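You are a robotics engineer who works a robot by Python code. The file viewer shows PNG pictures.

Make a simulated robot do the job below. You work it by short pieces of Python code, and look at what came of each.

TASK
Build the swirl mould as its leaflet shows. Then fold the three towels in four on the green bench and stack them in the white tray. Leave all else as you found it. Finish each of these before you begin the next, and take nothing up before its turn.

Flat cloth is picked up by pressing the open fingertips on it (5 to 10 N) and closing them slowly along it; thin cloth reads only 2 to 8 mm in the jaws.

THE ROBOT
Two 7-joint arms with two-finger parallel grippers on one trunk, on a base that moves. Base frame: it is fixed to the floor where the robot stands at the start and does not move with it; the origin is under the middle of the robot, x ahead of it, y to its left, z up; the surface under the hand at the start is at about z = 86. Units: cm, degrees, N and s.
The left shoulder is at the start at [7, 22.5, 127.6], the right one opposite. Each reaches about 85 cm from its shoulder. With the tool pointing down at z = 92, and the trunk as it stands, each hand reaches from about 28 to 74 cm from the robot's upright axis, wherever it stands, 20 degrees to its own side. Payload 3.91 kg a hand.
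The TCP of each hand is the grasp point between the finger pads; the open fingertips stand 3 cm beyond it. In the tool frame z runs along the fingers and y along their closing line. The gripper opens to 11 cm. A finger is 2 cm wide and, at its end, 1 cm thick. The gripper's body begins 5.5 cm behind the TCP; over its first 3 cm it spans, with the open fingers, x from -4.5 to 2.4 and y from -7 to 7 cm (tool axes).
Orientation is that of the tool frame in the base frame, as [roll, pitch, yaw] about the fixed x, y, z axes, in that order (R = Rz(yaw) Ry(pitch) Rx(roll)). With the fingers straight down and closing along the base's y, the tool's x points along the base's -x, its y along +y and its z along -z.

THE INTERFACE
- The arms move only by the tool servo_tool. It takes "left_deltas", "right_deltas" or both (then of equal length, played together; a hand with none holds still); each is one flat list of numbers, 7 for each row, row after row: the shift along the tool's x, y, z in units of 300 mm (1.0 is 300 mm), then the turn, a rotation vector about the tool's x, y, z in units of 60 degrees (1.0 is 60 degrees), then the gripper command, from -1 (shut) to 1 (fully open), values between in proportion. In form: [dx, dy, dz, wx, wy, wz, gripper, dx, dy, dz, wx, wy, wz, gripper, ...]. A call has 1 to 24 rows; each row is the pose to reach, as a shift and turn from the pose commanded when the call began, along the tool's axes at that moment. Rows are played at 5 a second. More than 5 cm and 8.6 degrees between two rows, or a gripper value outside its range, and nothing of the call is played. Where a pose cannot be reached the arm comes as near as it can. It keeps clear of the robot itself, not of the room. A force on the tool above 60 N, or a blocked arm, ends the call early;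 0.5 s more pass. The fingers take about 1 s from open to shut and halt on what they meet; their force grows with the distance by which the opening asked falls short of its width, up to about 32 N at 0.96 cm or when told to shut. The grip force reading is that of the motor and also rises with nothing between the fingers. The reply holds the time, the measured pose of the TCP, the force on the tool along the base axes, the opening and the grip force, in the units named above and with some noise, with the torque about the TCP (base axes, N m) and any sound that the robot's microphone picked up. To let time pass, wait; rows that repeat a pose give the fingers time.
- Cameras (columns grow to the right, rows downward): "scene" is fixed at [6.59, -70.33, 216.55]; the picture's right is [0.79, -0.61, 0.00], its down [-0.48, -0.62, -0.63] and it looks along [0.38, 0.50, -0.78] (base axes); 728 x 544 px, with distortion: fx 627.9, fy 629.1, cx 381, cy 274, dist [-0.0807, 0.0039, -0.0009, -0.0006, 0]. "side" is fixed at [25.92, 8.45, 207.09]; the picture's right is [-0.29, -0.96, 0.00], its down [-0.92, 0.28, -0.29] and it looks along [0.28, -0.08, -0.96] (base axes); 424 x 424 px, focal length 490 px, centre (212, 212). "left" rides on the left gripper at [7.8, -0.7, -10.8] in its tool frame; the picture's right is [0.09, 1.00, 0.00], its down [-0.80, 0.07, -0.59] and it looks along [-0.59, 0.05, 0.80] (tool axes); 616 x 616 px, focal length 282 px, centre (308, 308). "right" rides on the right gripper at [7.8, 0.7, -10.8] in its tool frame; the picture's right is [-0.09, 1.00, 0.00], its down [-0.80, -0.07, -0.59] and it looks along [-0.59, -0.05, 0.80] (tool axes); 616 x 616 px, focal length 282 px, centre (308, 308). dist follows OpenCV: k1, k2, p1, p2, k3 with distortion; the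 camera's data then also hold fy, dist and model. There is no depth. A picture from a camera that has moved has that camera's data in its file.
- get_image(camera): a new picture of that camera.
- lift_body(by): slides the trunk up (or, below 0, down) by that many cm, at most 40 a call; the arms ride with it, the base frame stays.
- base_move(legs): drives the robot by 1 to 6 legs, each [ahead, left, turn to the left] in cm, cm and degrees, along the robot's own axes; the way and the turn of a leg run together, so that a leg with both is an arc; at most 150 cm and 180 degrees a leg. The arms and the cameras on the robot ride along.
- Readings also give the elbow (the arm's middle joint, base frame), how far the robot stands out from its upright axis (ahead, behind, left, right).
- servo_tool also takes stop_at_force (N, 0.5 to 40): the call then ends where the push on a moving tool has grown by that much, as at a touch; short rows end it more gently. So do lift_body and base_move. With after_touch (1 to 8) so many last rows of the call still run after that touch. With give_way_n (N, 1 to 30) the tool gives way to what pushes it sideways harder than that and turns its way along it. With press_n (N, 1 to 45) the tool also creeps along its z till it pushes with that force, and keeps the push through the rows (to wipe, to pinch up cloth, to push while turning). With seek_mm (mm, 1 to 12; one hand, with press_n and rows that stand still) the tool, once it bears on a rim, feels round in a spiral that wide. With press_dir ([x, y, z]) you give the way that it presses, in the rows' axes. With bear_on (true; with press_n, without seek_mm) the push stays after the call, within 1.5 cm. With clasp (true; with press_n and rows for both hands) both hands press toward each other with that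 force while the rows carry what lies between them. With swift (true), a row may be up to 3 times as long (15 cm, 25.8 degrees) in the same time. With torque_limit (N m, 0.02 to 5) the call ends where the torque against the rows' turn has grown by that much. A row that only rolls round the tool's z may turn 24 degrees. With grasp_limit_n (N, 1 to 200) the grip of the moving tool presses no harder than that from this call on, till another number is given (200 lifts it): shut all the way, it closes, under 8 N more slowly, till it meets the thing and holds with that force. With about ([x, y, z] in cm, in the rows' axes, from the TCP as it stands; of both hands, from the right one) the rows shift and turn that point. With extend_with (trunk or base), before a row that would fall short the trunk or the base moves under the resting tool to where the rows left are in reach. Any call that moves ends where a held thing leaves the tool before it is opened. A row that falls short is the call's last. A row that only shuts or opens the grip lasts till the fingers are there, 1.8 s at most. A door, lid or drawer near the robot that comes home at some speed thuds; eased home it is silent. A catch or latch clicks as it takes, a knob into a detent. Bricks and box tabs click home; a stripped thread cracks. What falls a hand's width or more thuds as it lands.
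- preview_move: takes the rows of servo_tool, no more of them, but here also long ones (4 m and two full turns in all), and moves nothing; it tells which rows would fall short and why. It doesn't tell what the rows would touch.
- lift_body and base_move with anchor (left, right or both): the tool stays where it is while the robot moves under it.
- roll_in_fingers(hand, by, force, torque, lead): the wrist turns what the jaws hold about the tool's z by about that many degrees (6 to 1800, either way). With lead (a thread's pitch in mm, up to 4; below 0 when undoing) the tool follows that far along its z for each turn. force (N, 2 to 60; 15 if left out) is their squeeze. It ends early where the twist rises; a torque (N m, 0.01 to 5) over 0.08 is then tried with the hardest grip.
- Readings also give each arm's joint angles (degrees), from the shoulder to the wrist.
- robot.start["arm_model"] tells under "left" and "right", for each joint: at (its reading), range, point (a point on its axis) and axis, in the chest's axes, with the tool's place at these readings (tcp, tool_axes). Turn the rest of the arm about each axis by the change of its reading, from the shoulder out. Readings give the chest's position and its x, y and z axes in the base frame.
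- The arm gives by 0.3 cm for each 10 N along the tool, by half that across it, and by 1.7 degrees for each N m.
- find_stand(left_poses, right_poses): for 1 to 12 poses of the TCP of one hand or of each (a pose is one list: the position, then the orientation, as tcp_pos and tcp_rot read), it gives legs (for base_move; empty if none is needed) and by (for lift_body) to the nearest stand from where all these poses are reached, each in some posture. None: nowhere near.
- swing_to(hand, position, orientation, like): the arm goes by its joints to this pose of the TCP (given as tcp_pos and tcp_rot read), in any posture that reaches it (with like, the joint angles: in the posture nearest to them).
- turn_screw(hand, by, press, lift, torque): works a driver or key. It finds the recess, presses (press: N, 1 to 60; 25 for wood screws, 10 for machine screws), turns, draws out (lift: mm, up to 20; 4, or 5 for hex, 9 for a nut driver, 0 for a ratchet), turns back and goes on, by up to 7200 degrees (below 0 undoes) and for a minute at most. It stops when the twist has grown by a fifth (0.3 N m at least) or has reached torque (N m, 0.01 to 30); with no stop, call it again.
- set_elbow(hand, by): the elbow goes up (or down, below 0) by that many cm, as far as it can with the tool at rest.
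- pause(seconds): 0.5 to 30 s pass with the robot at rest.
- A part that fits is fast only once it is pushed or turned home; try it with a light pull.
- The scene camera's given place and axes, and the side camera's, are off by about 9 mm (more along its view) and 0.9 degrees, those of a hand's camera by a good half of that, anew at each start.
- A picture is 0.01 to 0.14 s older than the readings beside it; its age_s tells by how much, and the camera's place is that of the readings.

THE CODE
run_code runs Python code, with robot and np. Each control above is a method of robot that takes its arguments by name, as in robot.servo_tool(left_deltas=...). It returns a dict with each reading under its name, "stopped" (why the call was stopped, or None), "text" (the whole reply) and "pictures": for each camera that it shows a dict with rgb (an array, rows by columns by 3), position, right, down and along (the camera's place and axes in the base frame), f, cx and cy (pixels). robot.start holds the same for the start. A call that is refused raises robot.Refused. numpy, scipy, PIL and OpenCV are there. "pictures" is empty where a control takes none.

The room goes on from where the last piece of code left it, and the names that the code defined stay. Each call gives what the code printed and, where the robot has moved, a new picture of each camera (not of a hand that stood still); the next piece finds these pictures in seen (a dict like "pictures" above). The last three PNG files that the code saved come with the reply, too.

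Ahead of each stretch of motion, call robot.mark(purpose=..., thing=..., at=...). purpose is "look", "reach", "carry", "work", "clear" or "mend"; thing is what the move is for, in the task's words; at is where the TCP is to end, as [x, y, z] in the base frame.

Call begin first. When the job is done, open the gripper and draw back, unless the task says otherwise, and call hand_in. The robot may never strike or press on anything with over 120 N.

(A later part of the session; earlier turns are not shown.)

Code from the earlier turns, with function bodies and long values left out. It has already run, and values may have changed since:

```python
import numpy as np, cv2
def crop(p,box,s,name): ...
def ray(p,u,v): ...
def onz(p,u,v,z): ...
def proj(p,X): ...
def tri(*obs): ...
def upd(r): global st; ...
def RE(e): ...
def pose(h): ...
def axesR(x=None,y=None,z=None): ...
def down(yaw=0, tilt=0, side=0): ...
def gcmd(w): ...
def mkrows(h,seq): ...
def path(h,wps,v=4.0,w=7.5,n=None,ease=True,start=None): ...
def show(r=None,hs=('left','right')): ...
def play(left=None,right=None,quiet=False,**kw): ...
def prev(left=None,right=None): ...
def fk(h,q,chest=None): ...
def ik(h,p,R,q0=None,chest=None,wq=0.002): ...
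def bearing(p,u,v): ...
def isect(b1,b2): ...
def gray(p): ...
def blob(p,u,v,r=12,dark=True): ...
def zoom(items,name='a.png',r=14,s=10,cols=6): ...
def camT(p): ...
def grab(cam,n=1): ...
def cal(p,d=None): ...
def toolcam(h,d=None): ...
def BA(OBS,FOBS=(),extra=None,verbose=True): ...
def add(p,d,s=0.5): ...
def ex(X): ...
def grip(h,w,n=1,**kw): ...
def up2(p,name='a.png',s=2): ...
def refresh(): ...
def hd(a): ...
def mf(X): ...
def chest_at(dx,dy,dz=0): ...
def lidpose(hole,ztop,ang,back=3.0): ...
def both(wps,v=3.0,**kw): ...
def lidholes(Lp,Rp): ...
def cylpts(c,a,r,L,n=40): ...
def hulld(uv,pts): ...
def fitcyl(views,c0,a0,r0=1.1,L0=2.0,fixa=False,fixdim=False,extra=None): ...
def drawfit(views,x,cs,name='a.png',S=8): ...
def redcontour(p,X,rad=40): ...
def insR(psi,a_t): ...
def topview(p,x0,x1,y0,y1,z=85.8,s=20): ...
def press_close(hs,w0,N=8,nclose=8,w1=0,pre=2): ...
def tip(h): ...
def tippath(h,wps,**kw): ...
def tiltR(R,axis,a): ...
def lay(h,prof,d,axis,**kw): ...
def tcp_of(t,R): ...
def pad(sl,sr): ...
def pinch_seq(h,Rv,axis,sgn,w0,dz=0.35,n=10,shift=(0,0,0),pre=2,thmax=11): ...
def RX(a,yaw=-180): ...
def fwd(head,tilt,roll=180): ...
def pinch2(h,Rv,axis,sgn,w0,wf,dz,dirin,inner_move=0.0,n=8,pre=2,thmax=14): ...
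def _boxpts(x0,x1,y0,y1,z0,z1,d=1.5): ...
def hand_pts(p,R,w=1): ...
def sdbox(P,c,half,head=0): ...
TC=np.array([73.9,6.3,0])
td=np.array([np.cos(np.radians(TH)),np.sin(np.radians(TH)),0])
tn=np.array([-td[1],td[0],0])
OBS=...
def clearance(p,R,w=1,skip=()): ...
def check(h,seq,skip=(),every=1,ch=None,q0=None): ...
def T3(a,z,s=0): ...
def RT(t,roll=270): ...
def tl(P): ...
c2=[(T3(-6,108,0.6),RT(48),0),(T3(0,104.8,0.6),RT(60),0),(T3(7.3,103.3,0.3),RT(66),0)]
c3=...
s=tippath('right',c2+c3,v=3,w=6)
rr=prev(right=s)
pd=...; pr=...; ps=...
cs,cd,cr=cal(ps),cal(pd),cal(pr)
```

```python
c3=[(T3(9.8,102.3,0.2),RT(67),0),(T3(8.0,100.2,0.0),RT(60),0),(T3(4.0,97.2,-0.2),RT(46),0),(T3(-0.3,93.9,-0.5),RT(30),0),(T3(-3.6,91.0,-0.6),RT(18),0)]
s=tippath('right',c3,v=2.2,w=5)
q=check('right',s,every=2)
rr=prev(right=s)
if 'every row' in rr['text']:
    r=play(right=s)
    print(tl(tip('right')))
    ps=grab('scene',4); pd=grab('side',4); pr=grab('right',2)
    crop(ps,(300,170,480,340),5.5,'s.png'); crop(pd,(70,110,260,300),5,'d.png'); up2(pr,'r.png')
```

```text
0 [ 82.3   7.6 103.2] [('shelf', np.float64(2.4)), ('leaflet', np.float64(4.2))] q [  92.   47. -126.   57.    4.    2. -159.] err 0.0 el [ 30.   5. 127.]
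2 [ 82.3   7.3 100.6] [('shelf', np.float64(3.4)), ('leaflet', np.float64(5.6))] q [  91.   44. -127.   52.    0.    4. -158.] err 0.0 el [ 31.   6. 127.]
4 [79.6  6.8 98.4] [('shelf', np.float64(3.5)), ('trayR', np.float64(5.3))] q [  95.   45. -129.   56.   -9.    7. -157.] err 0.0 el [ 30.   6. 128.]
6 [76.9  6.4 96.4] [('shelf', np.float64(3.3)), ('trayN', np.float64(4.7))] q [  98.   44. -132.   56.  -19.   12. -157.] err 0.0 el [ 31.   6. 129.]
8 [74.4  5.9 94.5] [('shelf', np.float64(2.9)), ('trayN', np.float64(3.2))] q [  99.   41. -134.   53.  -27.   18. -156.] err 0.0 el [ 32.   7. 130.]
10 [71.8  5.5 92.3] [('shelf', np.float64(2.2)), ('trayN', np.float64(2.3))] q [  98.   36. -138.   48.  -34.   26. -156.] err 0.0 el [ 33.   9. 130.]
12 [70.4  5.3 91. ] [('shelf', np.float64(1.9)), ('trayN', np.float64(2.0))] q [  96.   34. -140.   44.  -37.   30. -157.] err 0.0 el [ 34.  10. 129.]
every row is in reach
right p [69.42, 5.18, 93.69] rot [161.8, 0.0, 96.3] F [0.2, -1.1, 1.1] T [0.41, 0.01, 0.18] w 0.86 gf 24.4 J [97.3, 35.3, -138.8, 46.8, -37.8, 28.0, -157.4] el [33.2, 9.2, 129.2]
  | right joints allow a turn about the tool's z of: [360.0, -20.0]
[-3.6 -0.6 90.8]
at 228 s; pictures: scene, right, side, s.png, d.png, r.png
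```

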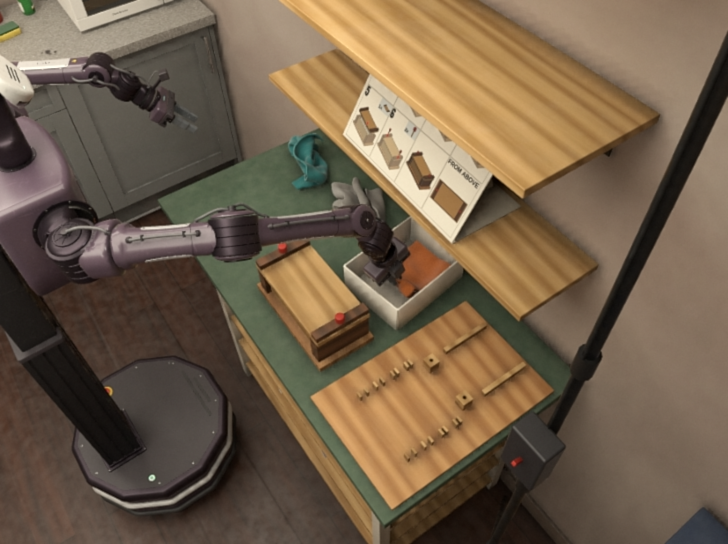

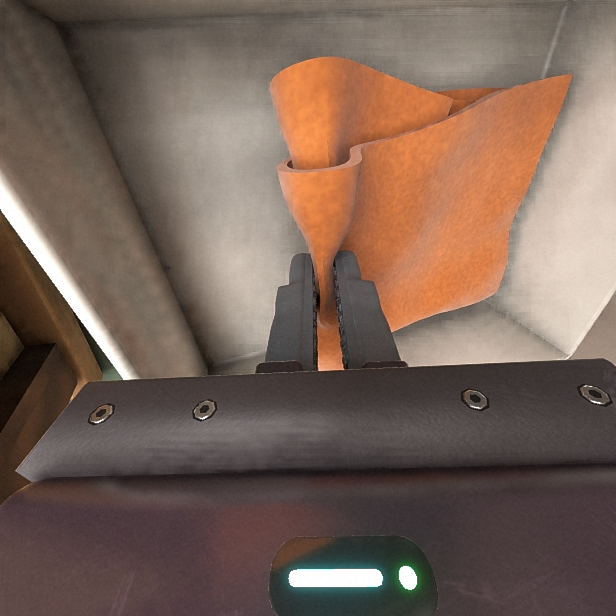

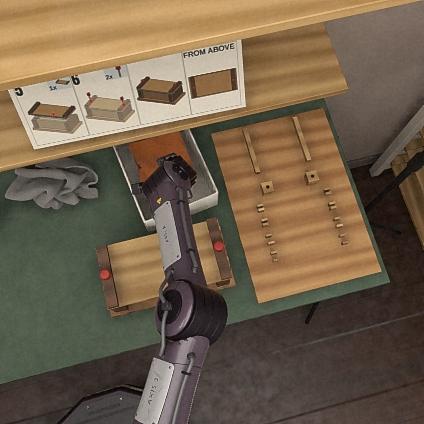

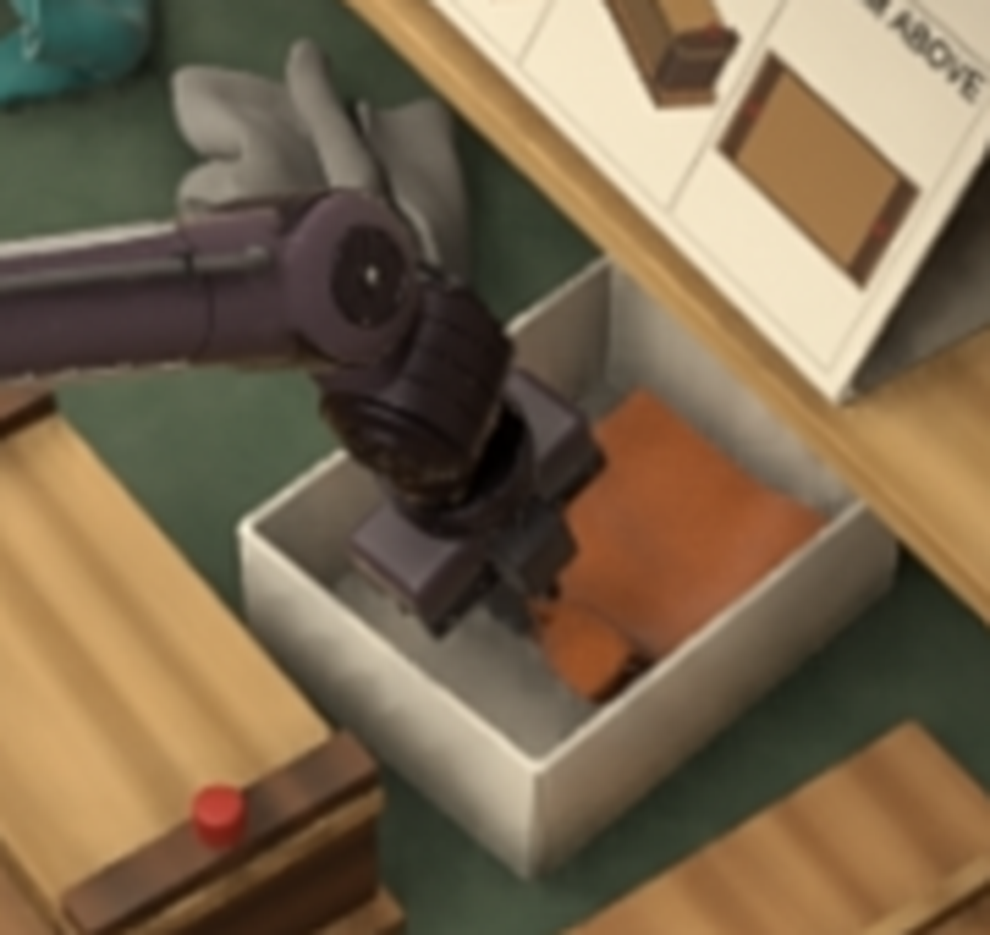

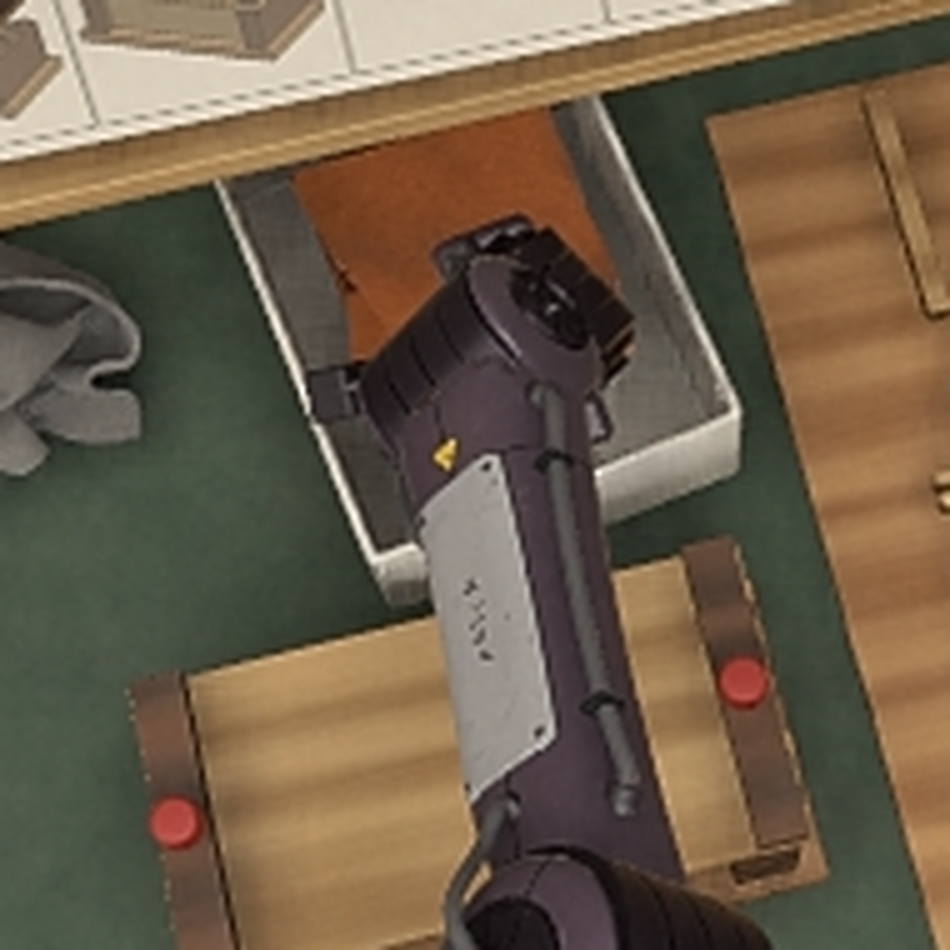

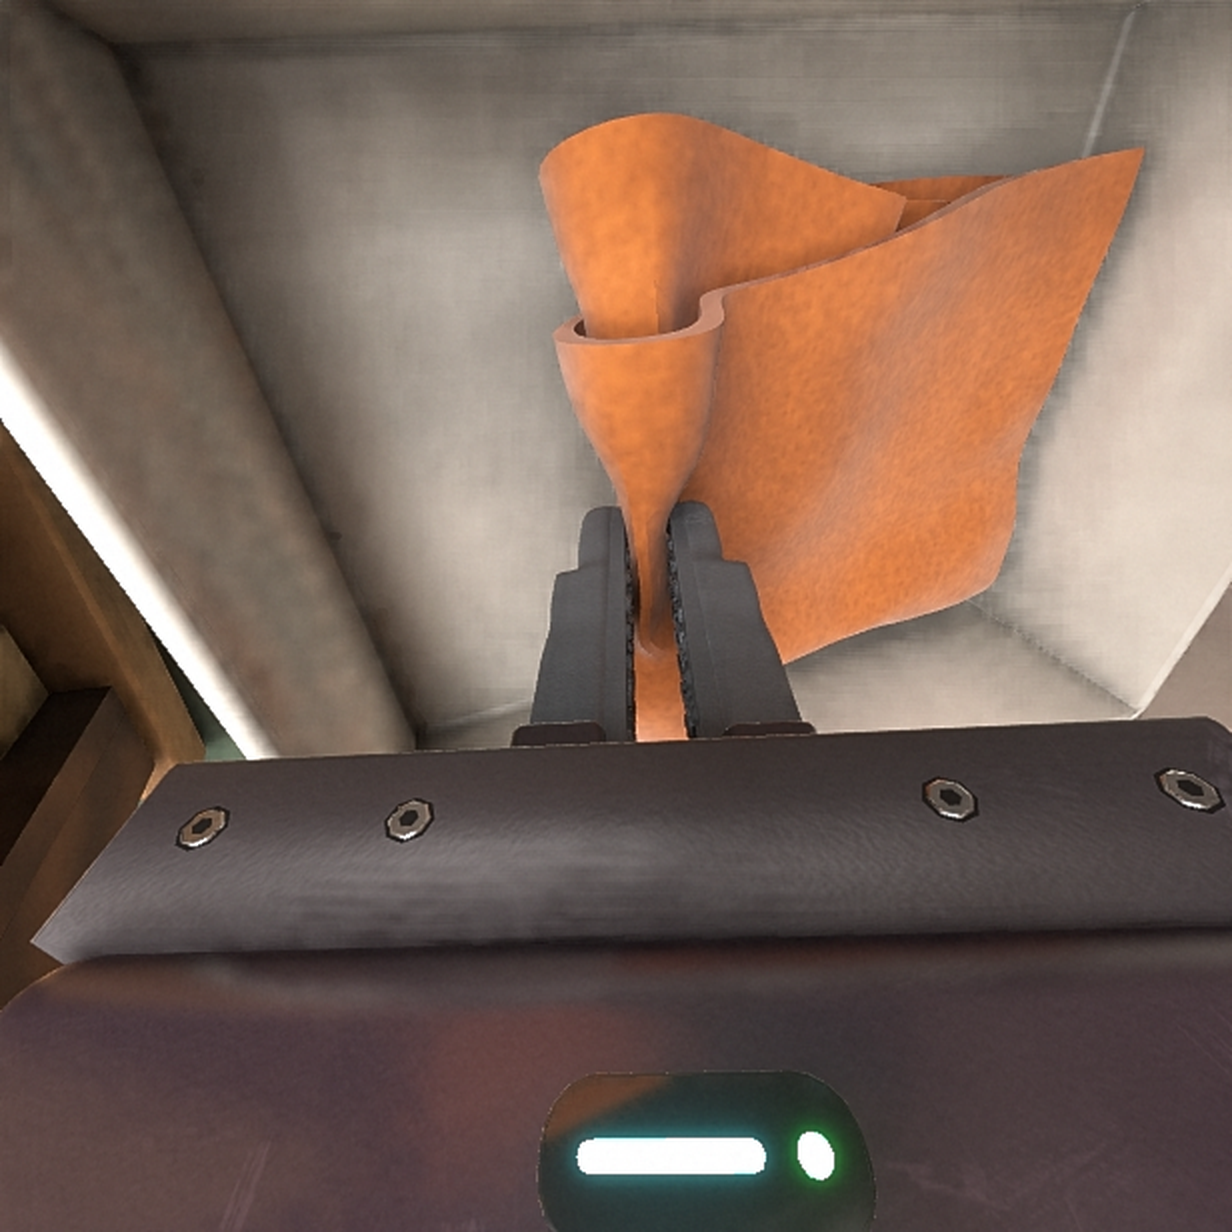

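```python
pr=grab('right',6); pd=grab('side',8)
crop(pr,(380,55,590,160),6,'r.png'); crop(pd,(115,128,175,190),14,'d.png')
cr=cal(pr)
for nm,(u,v),z in [('top corner',(571.5,74),88),('odd',(452.5,99),88),('low edge',(480,89),86.9),('far loop',(497,293),89),('crease end',(330,57),90)]: print(nm,tl(onz(cr,u,v,z)))
```

```text
top corner [12.1  6.2 88. ]
odd [ 4.6  5.7 88. ]
low edge [ 7.2  6.  86.9]
far loop [11.4 -7.3 89. ]
crease end [-2.7  7.5 90. ]
at 228 s; pictures: r.png, d.png
```

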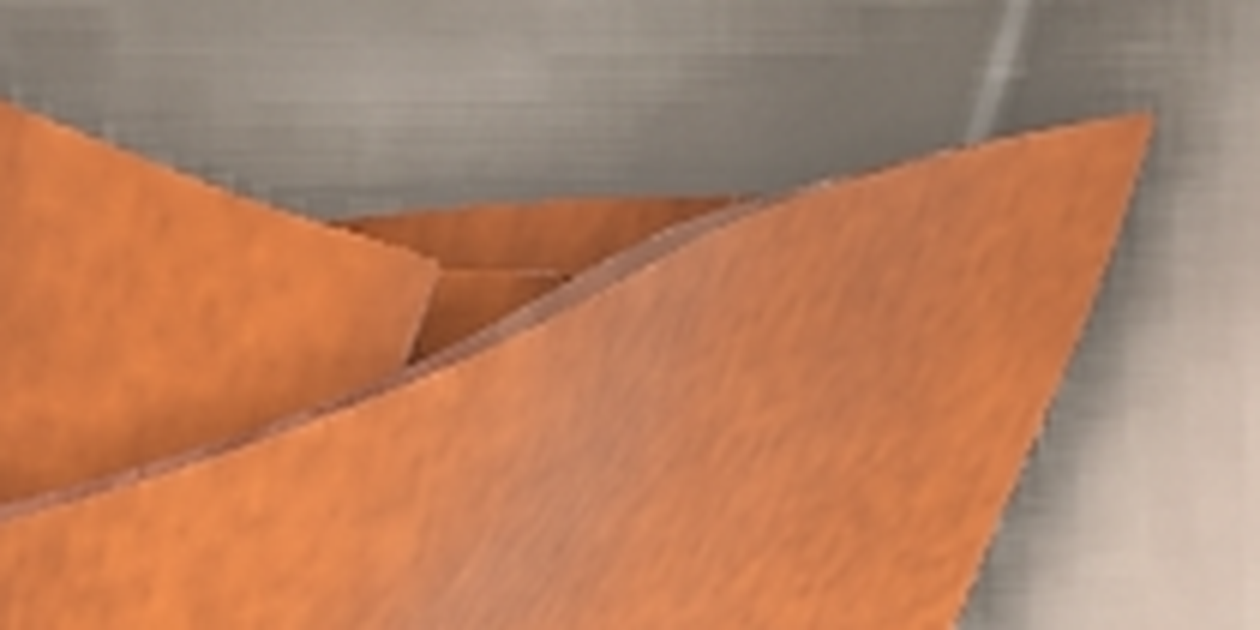

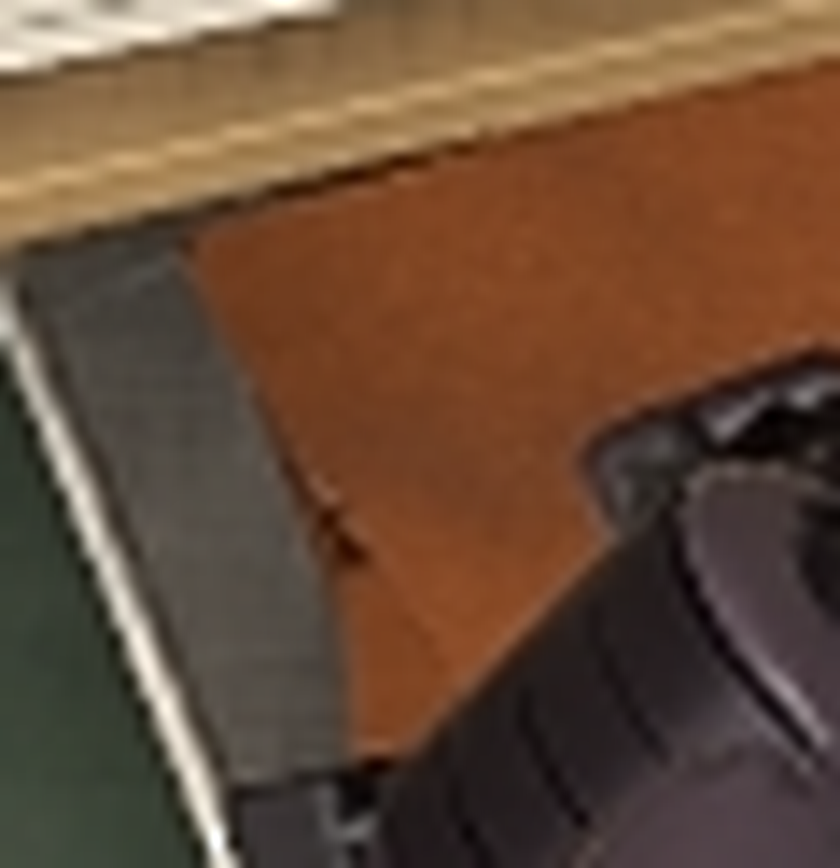

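```python
robot.mark(purpose="mend",thing="folded orange towel, tucked corner",at=list(tcp_of(T3(6.5,103.6),RT(65)).round(1)))
c4=[(T3(-2.5,96.5,-0.3),RT(31),0),(T3(-0.5,102.5,0.2),RT(52),0),(T3(2.5,104.3,0.3),RT(62),0),(T3(6.6,103.7,0.3),RT(66),0)]
s=tippath('right',c4,v=3,w=6.5)
q=check('right',s,every=2)
```

```text
0 [70.6  5.4 92.4] [('mould', np.float64(2.4)), ('shelf', np.float64(2.6))] q [  99.   38. -138.   50.  -36.   25. -157.] err 0.0 el [ 32.   8. 130.]
2 [71.7  5.8 97.4] [('mould', np.float64(3.7)), ('shelf', np.float64(3.8))] q [ 106.   48. -135.   65.  -30.   13. -158.] err 0.0 el [ 28.   4. 132.]
4 [ 72.6   6.2 101. ] [('shelf', np.float64(2.7)), ('leaflet', np.float64(4.8))] q [ 109.   57. -134.   75.  -21.    4. -160.] err 0.0 el [ 25.   1. 132.]
6 [ 75.    6.7 103.9] [('shelf', np.float64(2.0)), ('leaflet', np.float64(4.1))] q [ 106.   59. -132.   77.   -8.   -2. -162.] err 0.0 el [ 24.   1. 131.]
8 [ 79.5   7.2 104. ] [('shelf', np.float64(1.5)), ('leaflet', np.float64(3.5))] q [  98.   53. -130.   67.    3.   -2. -160.] err 0.0 el [ 27.   3. 129.]
9 [ 80.4   7.3 103.7] [('shelf', np.float64(1.9)), ('leaflet', np.float64(3.8))] q [  96.   51. -129.   64.    4.   -1. -160.] err 0.0 el [ 28.   3. 128.]
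at 228 s; pictures: none, as the robot has not moved
```

```python
r=play(right=s)
print(tl(tip('right')))
ps=grab('scene',4); pd=grab('side',4); pr=grab('right',3)
crop(ps,(300,170,480,340),5.5,'s.png'); crop(pr,(40,40,400,380),3.3,'r.png')
```

```text
right p [77.71, 6.99, 104.92] rot [114.4, -0.3, 96.8] F [-2.5, -1.4, 0.3] T [-0.15, 0.11, 0.23] w 0.86 gf 24.0 J [97.4, 51.6, -129.6, 65.2, 3.7, -1.0, -159.7] el [27.79, 2.9, 128.9]
  | right joints allow a turn about the tool's z of: [360.0, -20.0]
[  6.6   0.3 103.7]
at 231 s; pictures: scene, right, side, s.png, r.png
```

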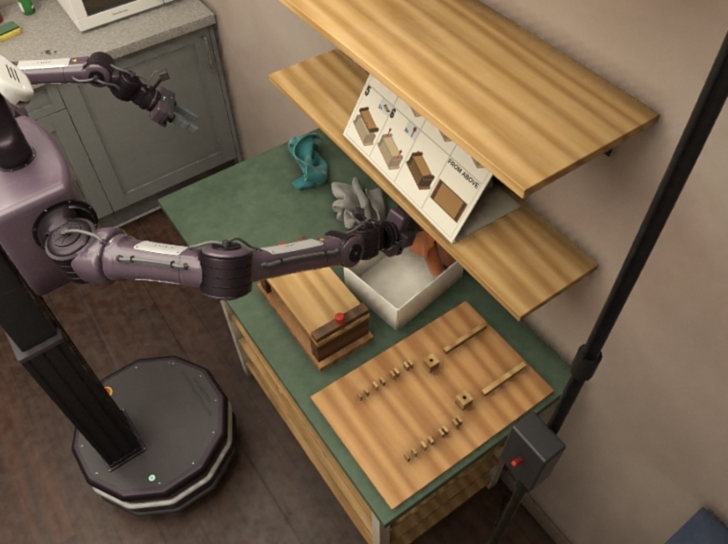

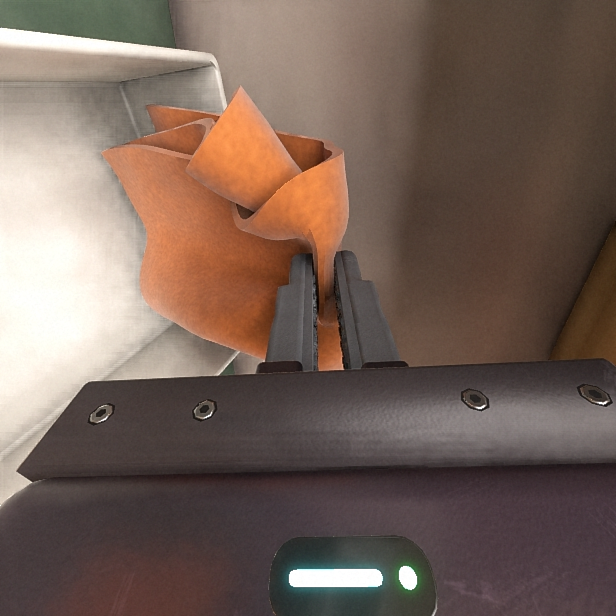

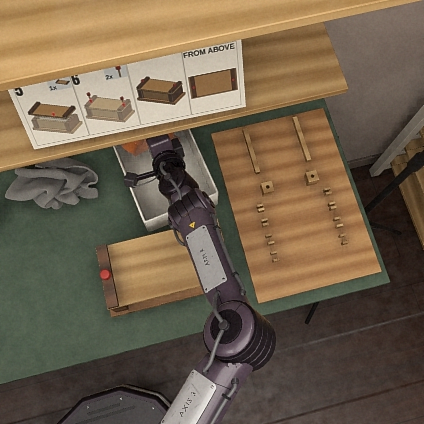

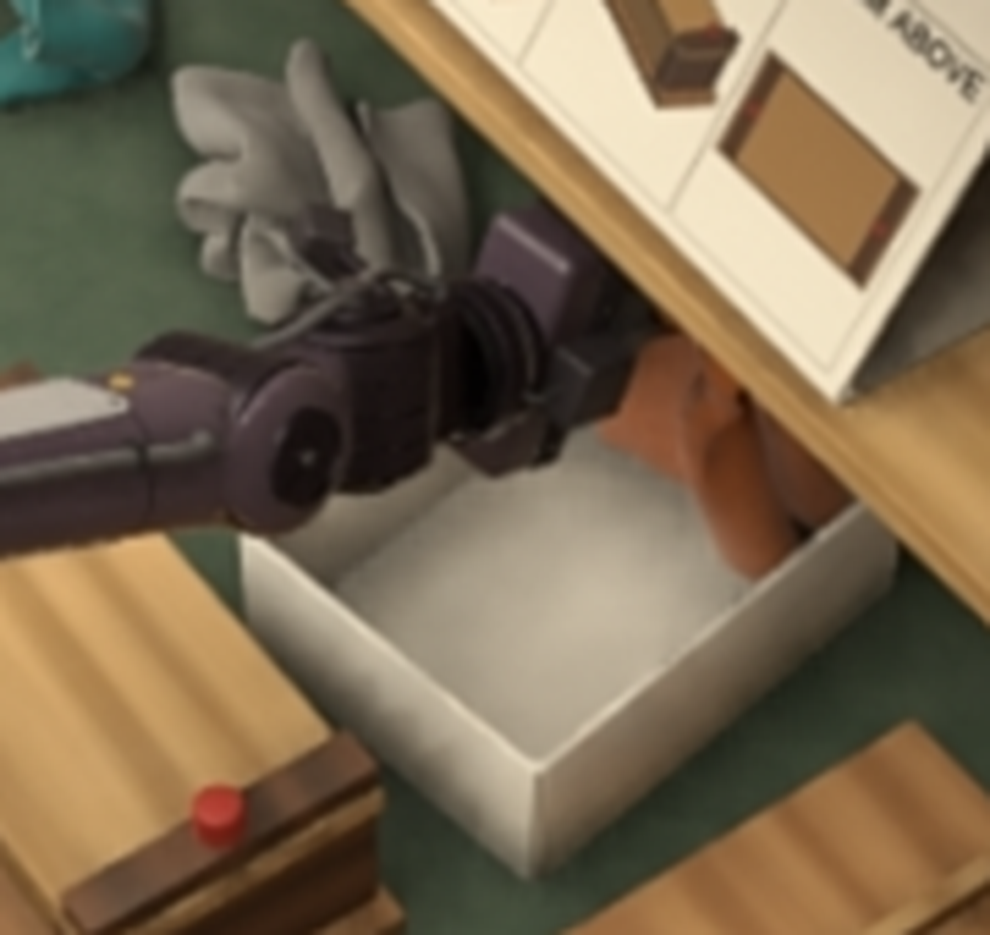

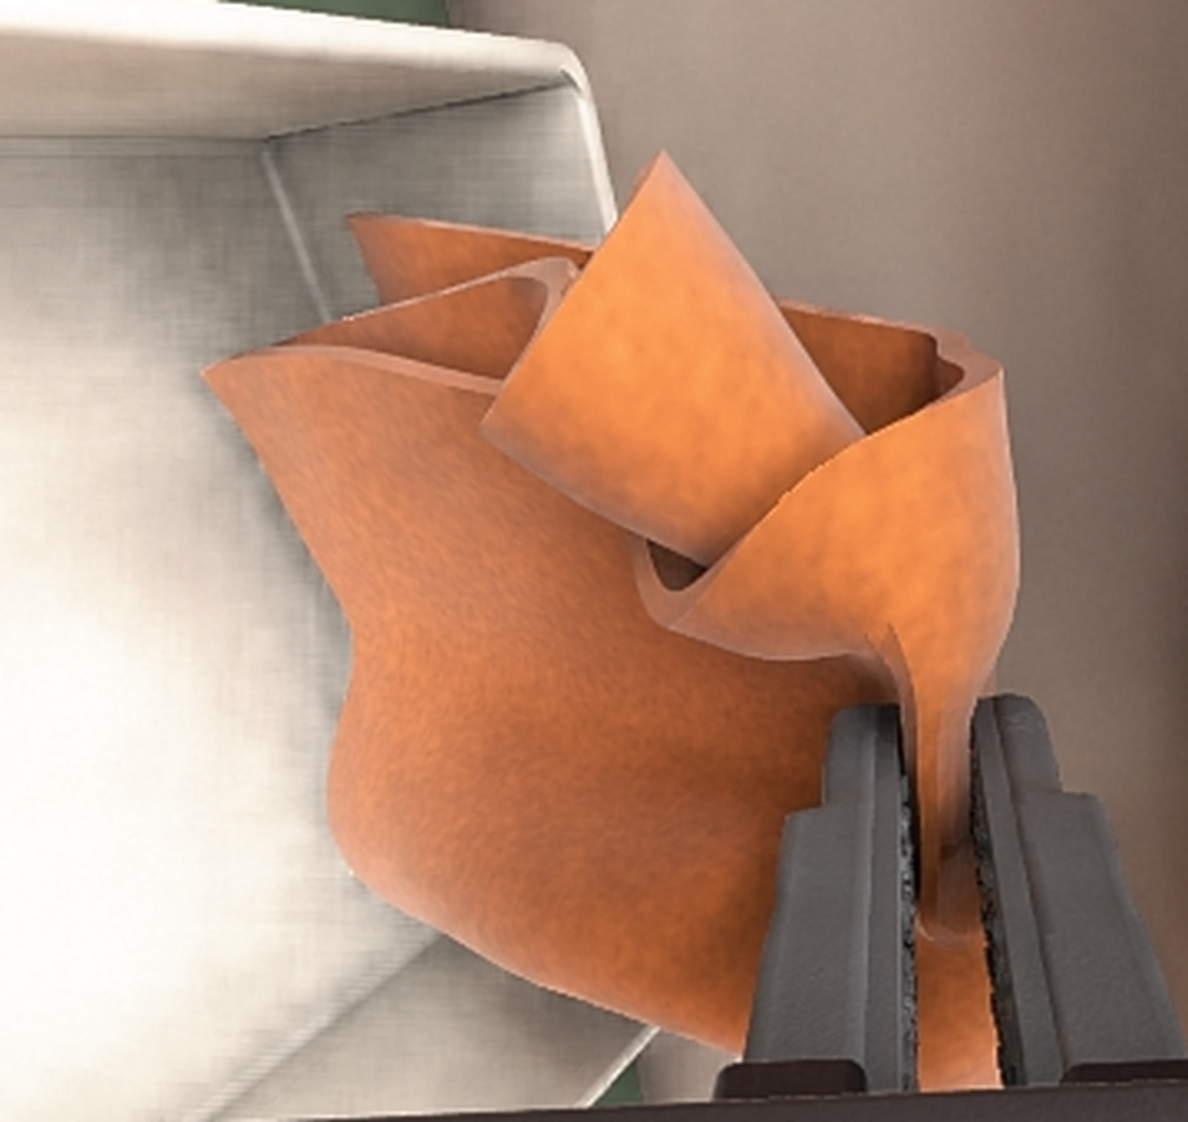

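```python
cd=cal(pd)
for u,v in[(207,219),(217.4,217.6),(228,277),(237,274)]: print(tl(onz(cd,u,v,98.2)))
print('peg',tl((49.1,-0.5,100)))
o1=[(T3(0,105,0.4),RT(60),0),(T3(-6,109.5,0.6),RT(48),0),(T3(-10.5,115,1.2),RT(34),0),(T3(-19,117.5,3.5),RT(16,264),0),(T3(-28,116.8,5),RT(2,258),0)]
i1=[(T3(-24,113.6,4.6),RT(3,258),0),(T3(-19,110.3,3.4),RT(5,258),0),(T3(-13,105.3,1.2),RT(9,261),0),(T3(-8,99.7,-0.6),RT(15,266),0)]
i2=[(T3(-3,95,-1.0),RT(23),0),(T3(1.5,92.3,-1.0),RT(34),0),(T3(6,89.9,-0.7),RT(42),0)]
s=tippath('right',o1+i1+i2,v=3.5)
q=check('right',s,every=2)
rr=prev(right=s)
```

```text
[-18.1  -4.2  98.2]
[-18.7  -6.5  98.2]
[-32.4  -3.2  98.2]
[-32.6  -5.4  98.2]
peg [-25.4  -3.9 100. ]
0 [ 78.5   7.1 103.8] [('shelf', np.float64(1.7)), ('leaflet', np.float64(3.8))] q [ 100.   54. -130.   69.    2.   -1. -160.] err 0.0 el [ 27.   2. 130.]
2 [ 72.    6.5 105.9] [('shelf', np.float64(1.7)), ('leaflet', np.float64(3.7))] q [ 113.   66. -133.   85.  -14.   -3. -165.] err 0.0 el [ 21.  -1. 132.]
4 [ 67.    6.2 110.5] [('shelf', np.float64(3.4)), ('leaflet', np.float64(4.3))] q [ 127.   69. -131.   91.  -40.    1. -164.] err 0.0 el [ 18.  -2. 134.]
6 [ 62.4   6.4 115.5] [('shelf', np.float64(6.2)), ('leaflet', np.float64(6.3))] q [ 137.   64. -130.   88.  -62.   11. -162.] err 0.0 el [ 19.  -1. 138.]
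8 [ 55.9   7.5 117.4] [('leaflet', np.float64(10.7)), ('upshelf', np.float64(11.2))] q [ 142.   60. -130.   88.  -80.   18. -157.] err 0.0 el [ 19.   0. 140.]
10 [ 49.1   7.9 117.3] [('upshelf', np.float64(12.1)), ('leaflet', np.float64(16.2))] q [ 157.   57. -146.   97.  -83.   28. -151.] err 0.2 el [ 16.   1. 143.]
12 [ 47.5   8.1 115.1] [('upshelf', np.float64(11.1)), ('shelf', np.float64(15.9))] q [ 153.   56. -146.   97.  -83.   29. -147.] err 1.2 el [ 17.   2. 143.]
14 [ 53.2   7.8 111.3] [('shelf', np.float64(10.0)), ('upshelf', np.float64(11.1))] q [ 142.   49. -146.   86.  -76.   30. -149.] err 0.0 el [ 22.   4. 143.]
16 [ 58.6   6.6 107.2] [('shelf', np.float64(5.3)), ('leaflet', np.float64(6.7))] q [ 131.   45. -145.   76.  -66.   30. -151.] err 0.0 el [ 26.   5. 141.]
18 [ 63.5   5.2 102.5] [('shelf', np.float64(2.2)), ('leaflet', np.float64(3.7))] q [ 120.   42. -144.   66.  -55.   30. -154.] err 0.0 el [ 28.   6. 138.]
20 [68.2  4.8 97.5] [('shelf', np.float64(2.0)), ('leaflet', np.float64(3.7))] q [ 110.   40. -142.   58.  -42.   27. -156.] err 0.0 el [ 31.   7. 134.]
22 [73.6  5.2 93.3] [('trayN', np.float64(2.4)), ('shelf', np.float64(2.8))] q [  98.   39. -138.   50.  -27.   22. -155.] err 0.0 el [ 32.   8. 130.]
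24 [78.9  6.1 90.4] [('trayN', np.float64(2.8)), ('trayL', np.float64(3.3))] q [  85.   33. -132.   35.  -14.   20. -153.] err 0.0 el [ 34.  10. 124.]
25 [79.9  6.3 89.9] [('trayL', np.float64(2.4)), ('trayN', np.float64(2.7))] q [  82.   31. -131.   30.  -11.   21. -153.] err 0.0 el [ 34.  12. 123.]
right hand would fall short: row 11, 12 (row 11: joint 3, 5 at its end (1 is at the shoulder); short by 2.6 cm and 5.0 degrees; another posture of the arm reaches the last pose; with extend_with the robot looks for a place from which the rows are in reach)
at 232 s; pictures: scene, side
```

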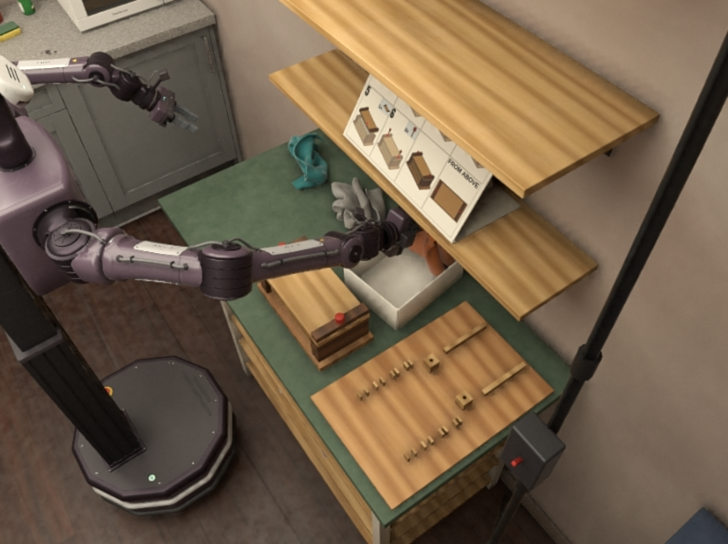

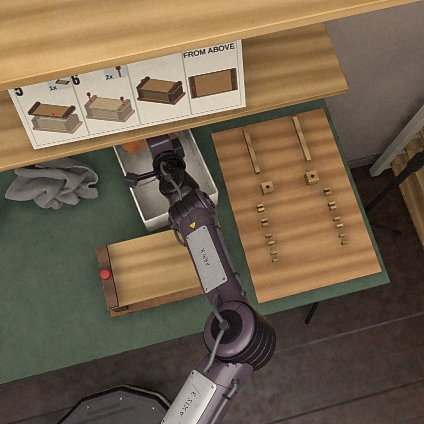

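```python
o1=[(T3(0,105,0.4),RT(60),0),(T3(-6,109.5,0.6),RT(48),0),(T3(-10.5,115,1.5),RT(35),0),(T3(-19,116.8,4.2),RT(22,264),0),(T3(-28.5,115.8,6),RT(15,258),0)]
i1=[(T3(-24.5,113.2,5.5),RT(13,258),0),(T3(-19.5,110.2,4.0),RT(12,257),0),(T3(-13,105.3,1.4),RT(13,260),0),(T3(-8,99.7,-0.6),RT(17,266),0)]
s=tippath('right',o1+i1+i2,v=3.5)
rr=prev(right=s)
if 'every row' in rr['text']:
    robot.mark(purpose="mend",thing="folded orange towel, tucked corner",at=list(tcp_of(o1[-1][0],o1[-1][1]).round(1)))
    r=play(right=tippath('right',o1,v=3.5))
    print(tl(tip('right')))
    ps=grab('scene',4); pd=grab('side',4); pr=grab('right',3)
    crop(ps,(240,160,420,330),5.5,'s.png'); crop(pr,(120,20,480,380),3.3,'r.png')
```

```text
right hand would fall short: row 11 (row 11: joint 3, 5 at its end (1 is at the shoulder); short by 1.8 cm and 2.0 degrees; another posture of the arm reaches the last pose; with extend_with the robot looks for a place from which the rows are in reach)
at 232 s; pictures: scene, side
```

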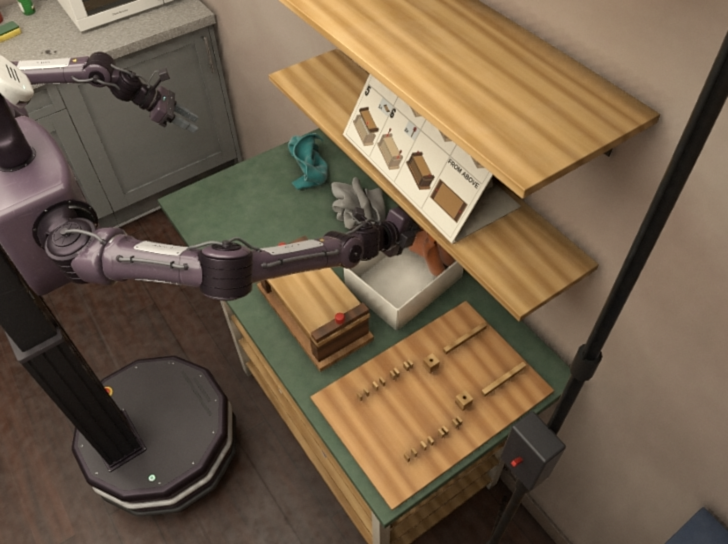

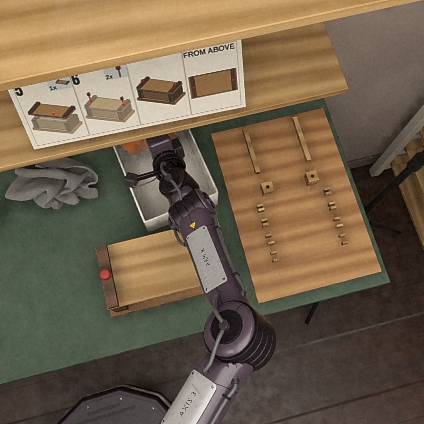

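```python
o1=[(T3(0,105,0.4),RT(60),0),(T3(-6,109.5,0.6),RT(48),0),(T3(-10.5,115,1.5),RT(37),0),(T3(-19,116.5,4.2),RT(29,264),0),(T3(-28.5,115.6,6),RT(25,258),0)]
i1=[(T3(-24.5,113.0,5.5),RT(21,258),0),(T3(-19.5,110.0,4.0),RT(17,257),0),(T3(-13,105.2,1.4),RT(15,260),0),(T3(-8,99.7,-0.6),RT(17,266),0)]
s=tippath('right',o1+i1+i2,v=3.5)
rr=prev(right=s)
if 'every row' in rr['text']:
    robot.mark(purpose="mend",thing="folded orange towel, tucked corner",at=list(tcp_of(o1[-1][0],o1[-1][1]).round(1)))
    r=play(right=tippath('right',o1,v=3.5))
    print(tl(tip('right')))
    ps=grab('scene',4); pd=grab('side',4); pr=grab('right',3)
    crop(ps,(240,160,420,330),5.5,'s.png'); crop(pr,(120,20,480,380),3.3,'r.png')
```

```text
right hand would fall short: row 11 (row 11: joint 1, 3, 5 at its end (1 is at the shoulder); short by 2.8 cm and 2.0 degrees; another posture of the arm reaches the last pose; with extend_with the robot looks for a place from which the rows are in reach)
at 232 s; pictures: scene, side
```

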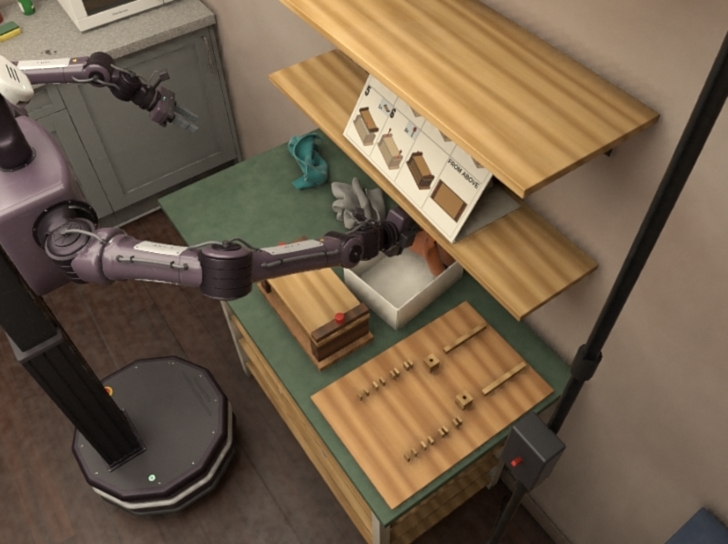

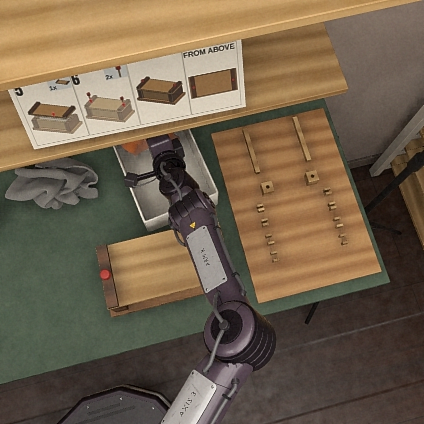

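```python
import io,contextlib
def qprev(**k):
    with contextlib.redirect_stdout(io.StringIO()): rr=prev(**k)
    return rr['text'].split('\n')[0][:110]
for a0 in (-28,-27,-26):
  for t in (6,12,18):
    o1=[(T3(0,105,0.4),RT(60),0),(T3(-6,109.5,0.6),RT(48),0),(T3(-10.5,115,1.5),RT(35),0),(T3(-19,116.2,4.2),RT(t+9,264),0),(T3(a0,115.2,6),RT(t,258),0)]
    print(a0,t,qprev(right=tippath('right',o1,v=3.5)))
```

```text
-28 6 right hand would fall short: row 13, 14 (row 13: joint 3, 5 at its end (1 is at the shoulder); short by 0.6 cm
-28 12 right hand would fall short: row 13 (row 13: joint 3, 5 at its end (1 is at the shoulder); short by 1.3 cm and
-28 18 right hand would fall short: row 12, 13 (row 12: joint 1, 3, 5 at its end (1 is at the shoulder); short by 0.6
-27 6 right hand would fall short: row 13 (row 13: joint 3, 5 at its end (1 is at the shoulder); short by 0.6 cm and
-27 12 every row is in reach
-27 18 right hand would fall short: row 13 (row 13: joint 3, 5 at its end (1 is at the shoulder); short by 0.6 cm and
-26 6 every row is in reach
-26 12 every row is in reach
-26 18 every row is in reach
at 232 s; pictures: scene, side
```

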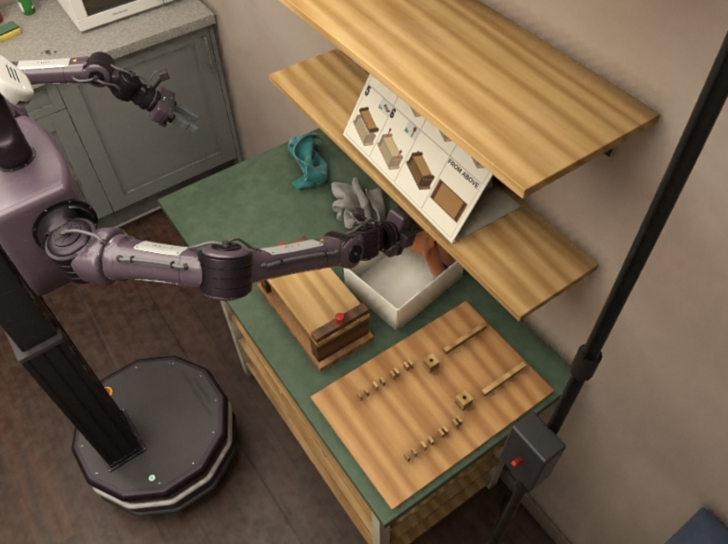

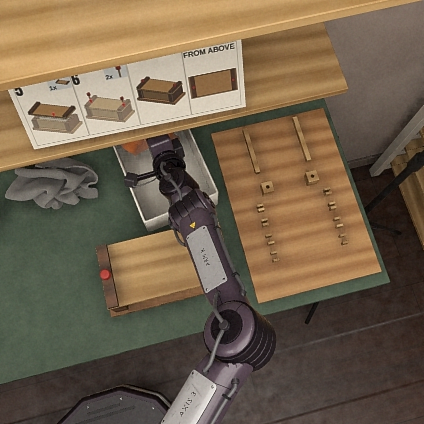

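```python
o1=[(T3(0,105,0.4),RT(60),0),(T3(-6,109.5,0.6),RT(48),0),(T3(-10.5,115.2,1.5),RT(35),0),(T3(-19,116.4,4.2),RT(21,264),0),(T3(-26.8,115.3,6),RT(12,258),0)]
robot.mark(purpose="mend",thing="folded orange towel, tucked corner",at=list(tcp_of(o1[-1][0],o1[-1][1]).round(1)))
r=play(right=tippath('right',o1,v=3.5))
print(tl(tip('right')))
ps=grab('scene',4); pd=grab('side',4); pr=grab('right',3)
crop(ps,(240,160,420,330),5.5,'s.png'); crop(pr,(120,20,480,380),3.3,'r.png')
```

```text
right p [45.9, 9.41, 118.06] rot [167.7, -2.4, 84.5] F [-0.5, -0.1, 1.1] T [0.11, -0.13, -0.01] w 0.83 gf 23.1 J [163.4, 66.7, -147.0, 109.3, -84.0, 20.6, -141.9] el [13.2, -1.5, 139.6]
  | right joints allow a turn about the tool's z of: [310.0, -30.0]
[-26.8   6.2 115.1]
at 235 s; pictures: scene, right, side, s.png, r.png
```

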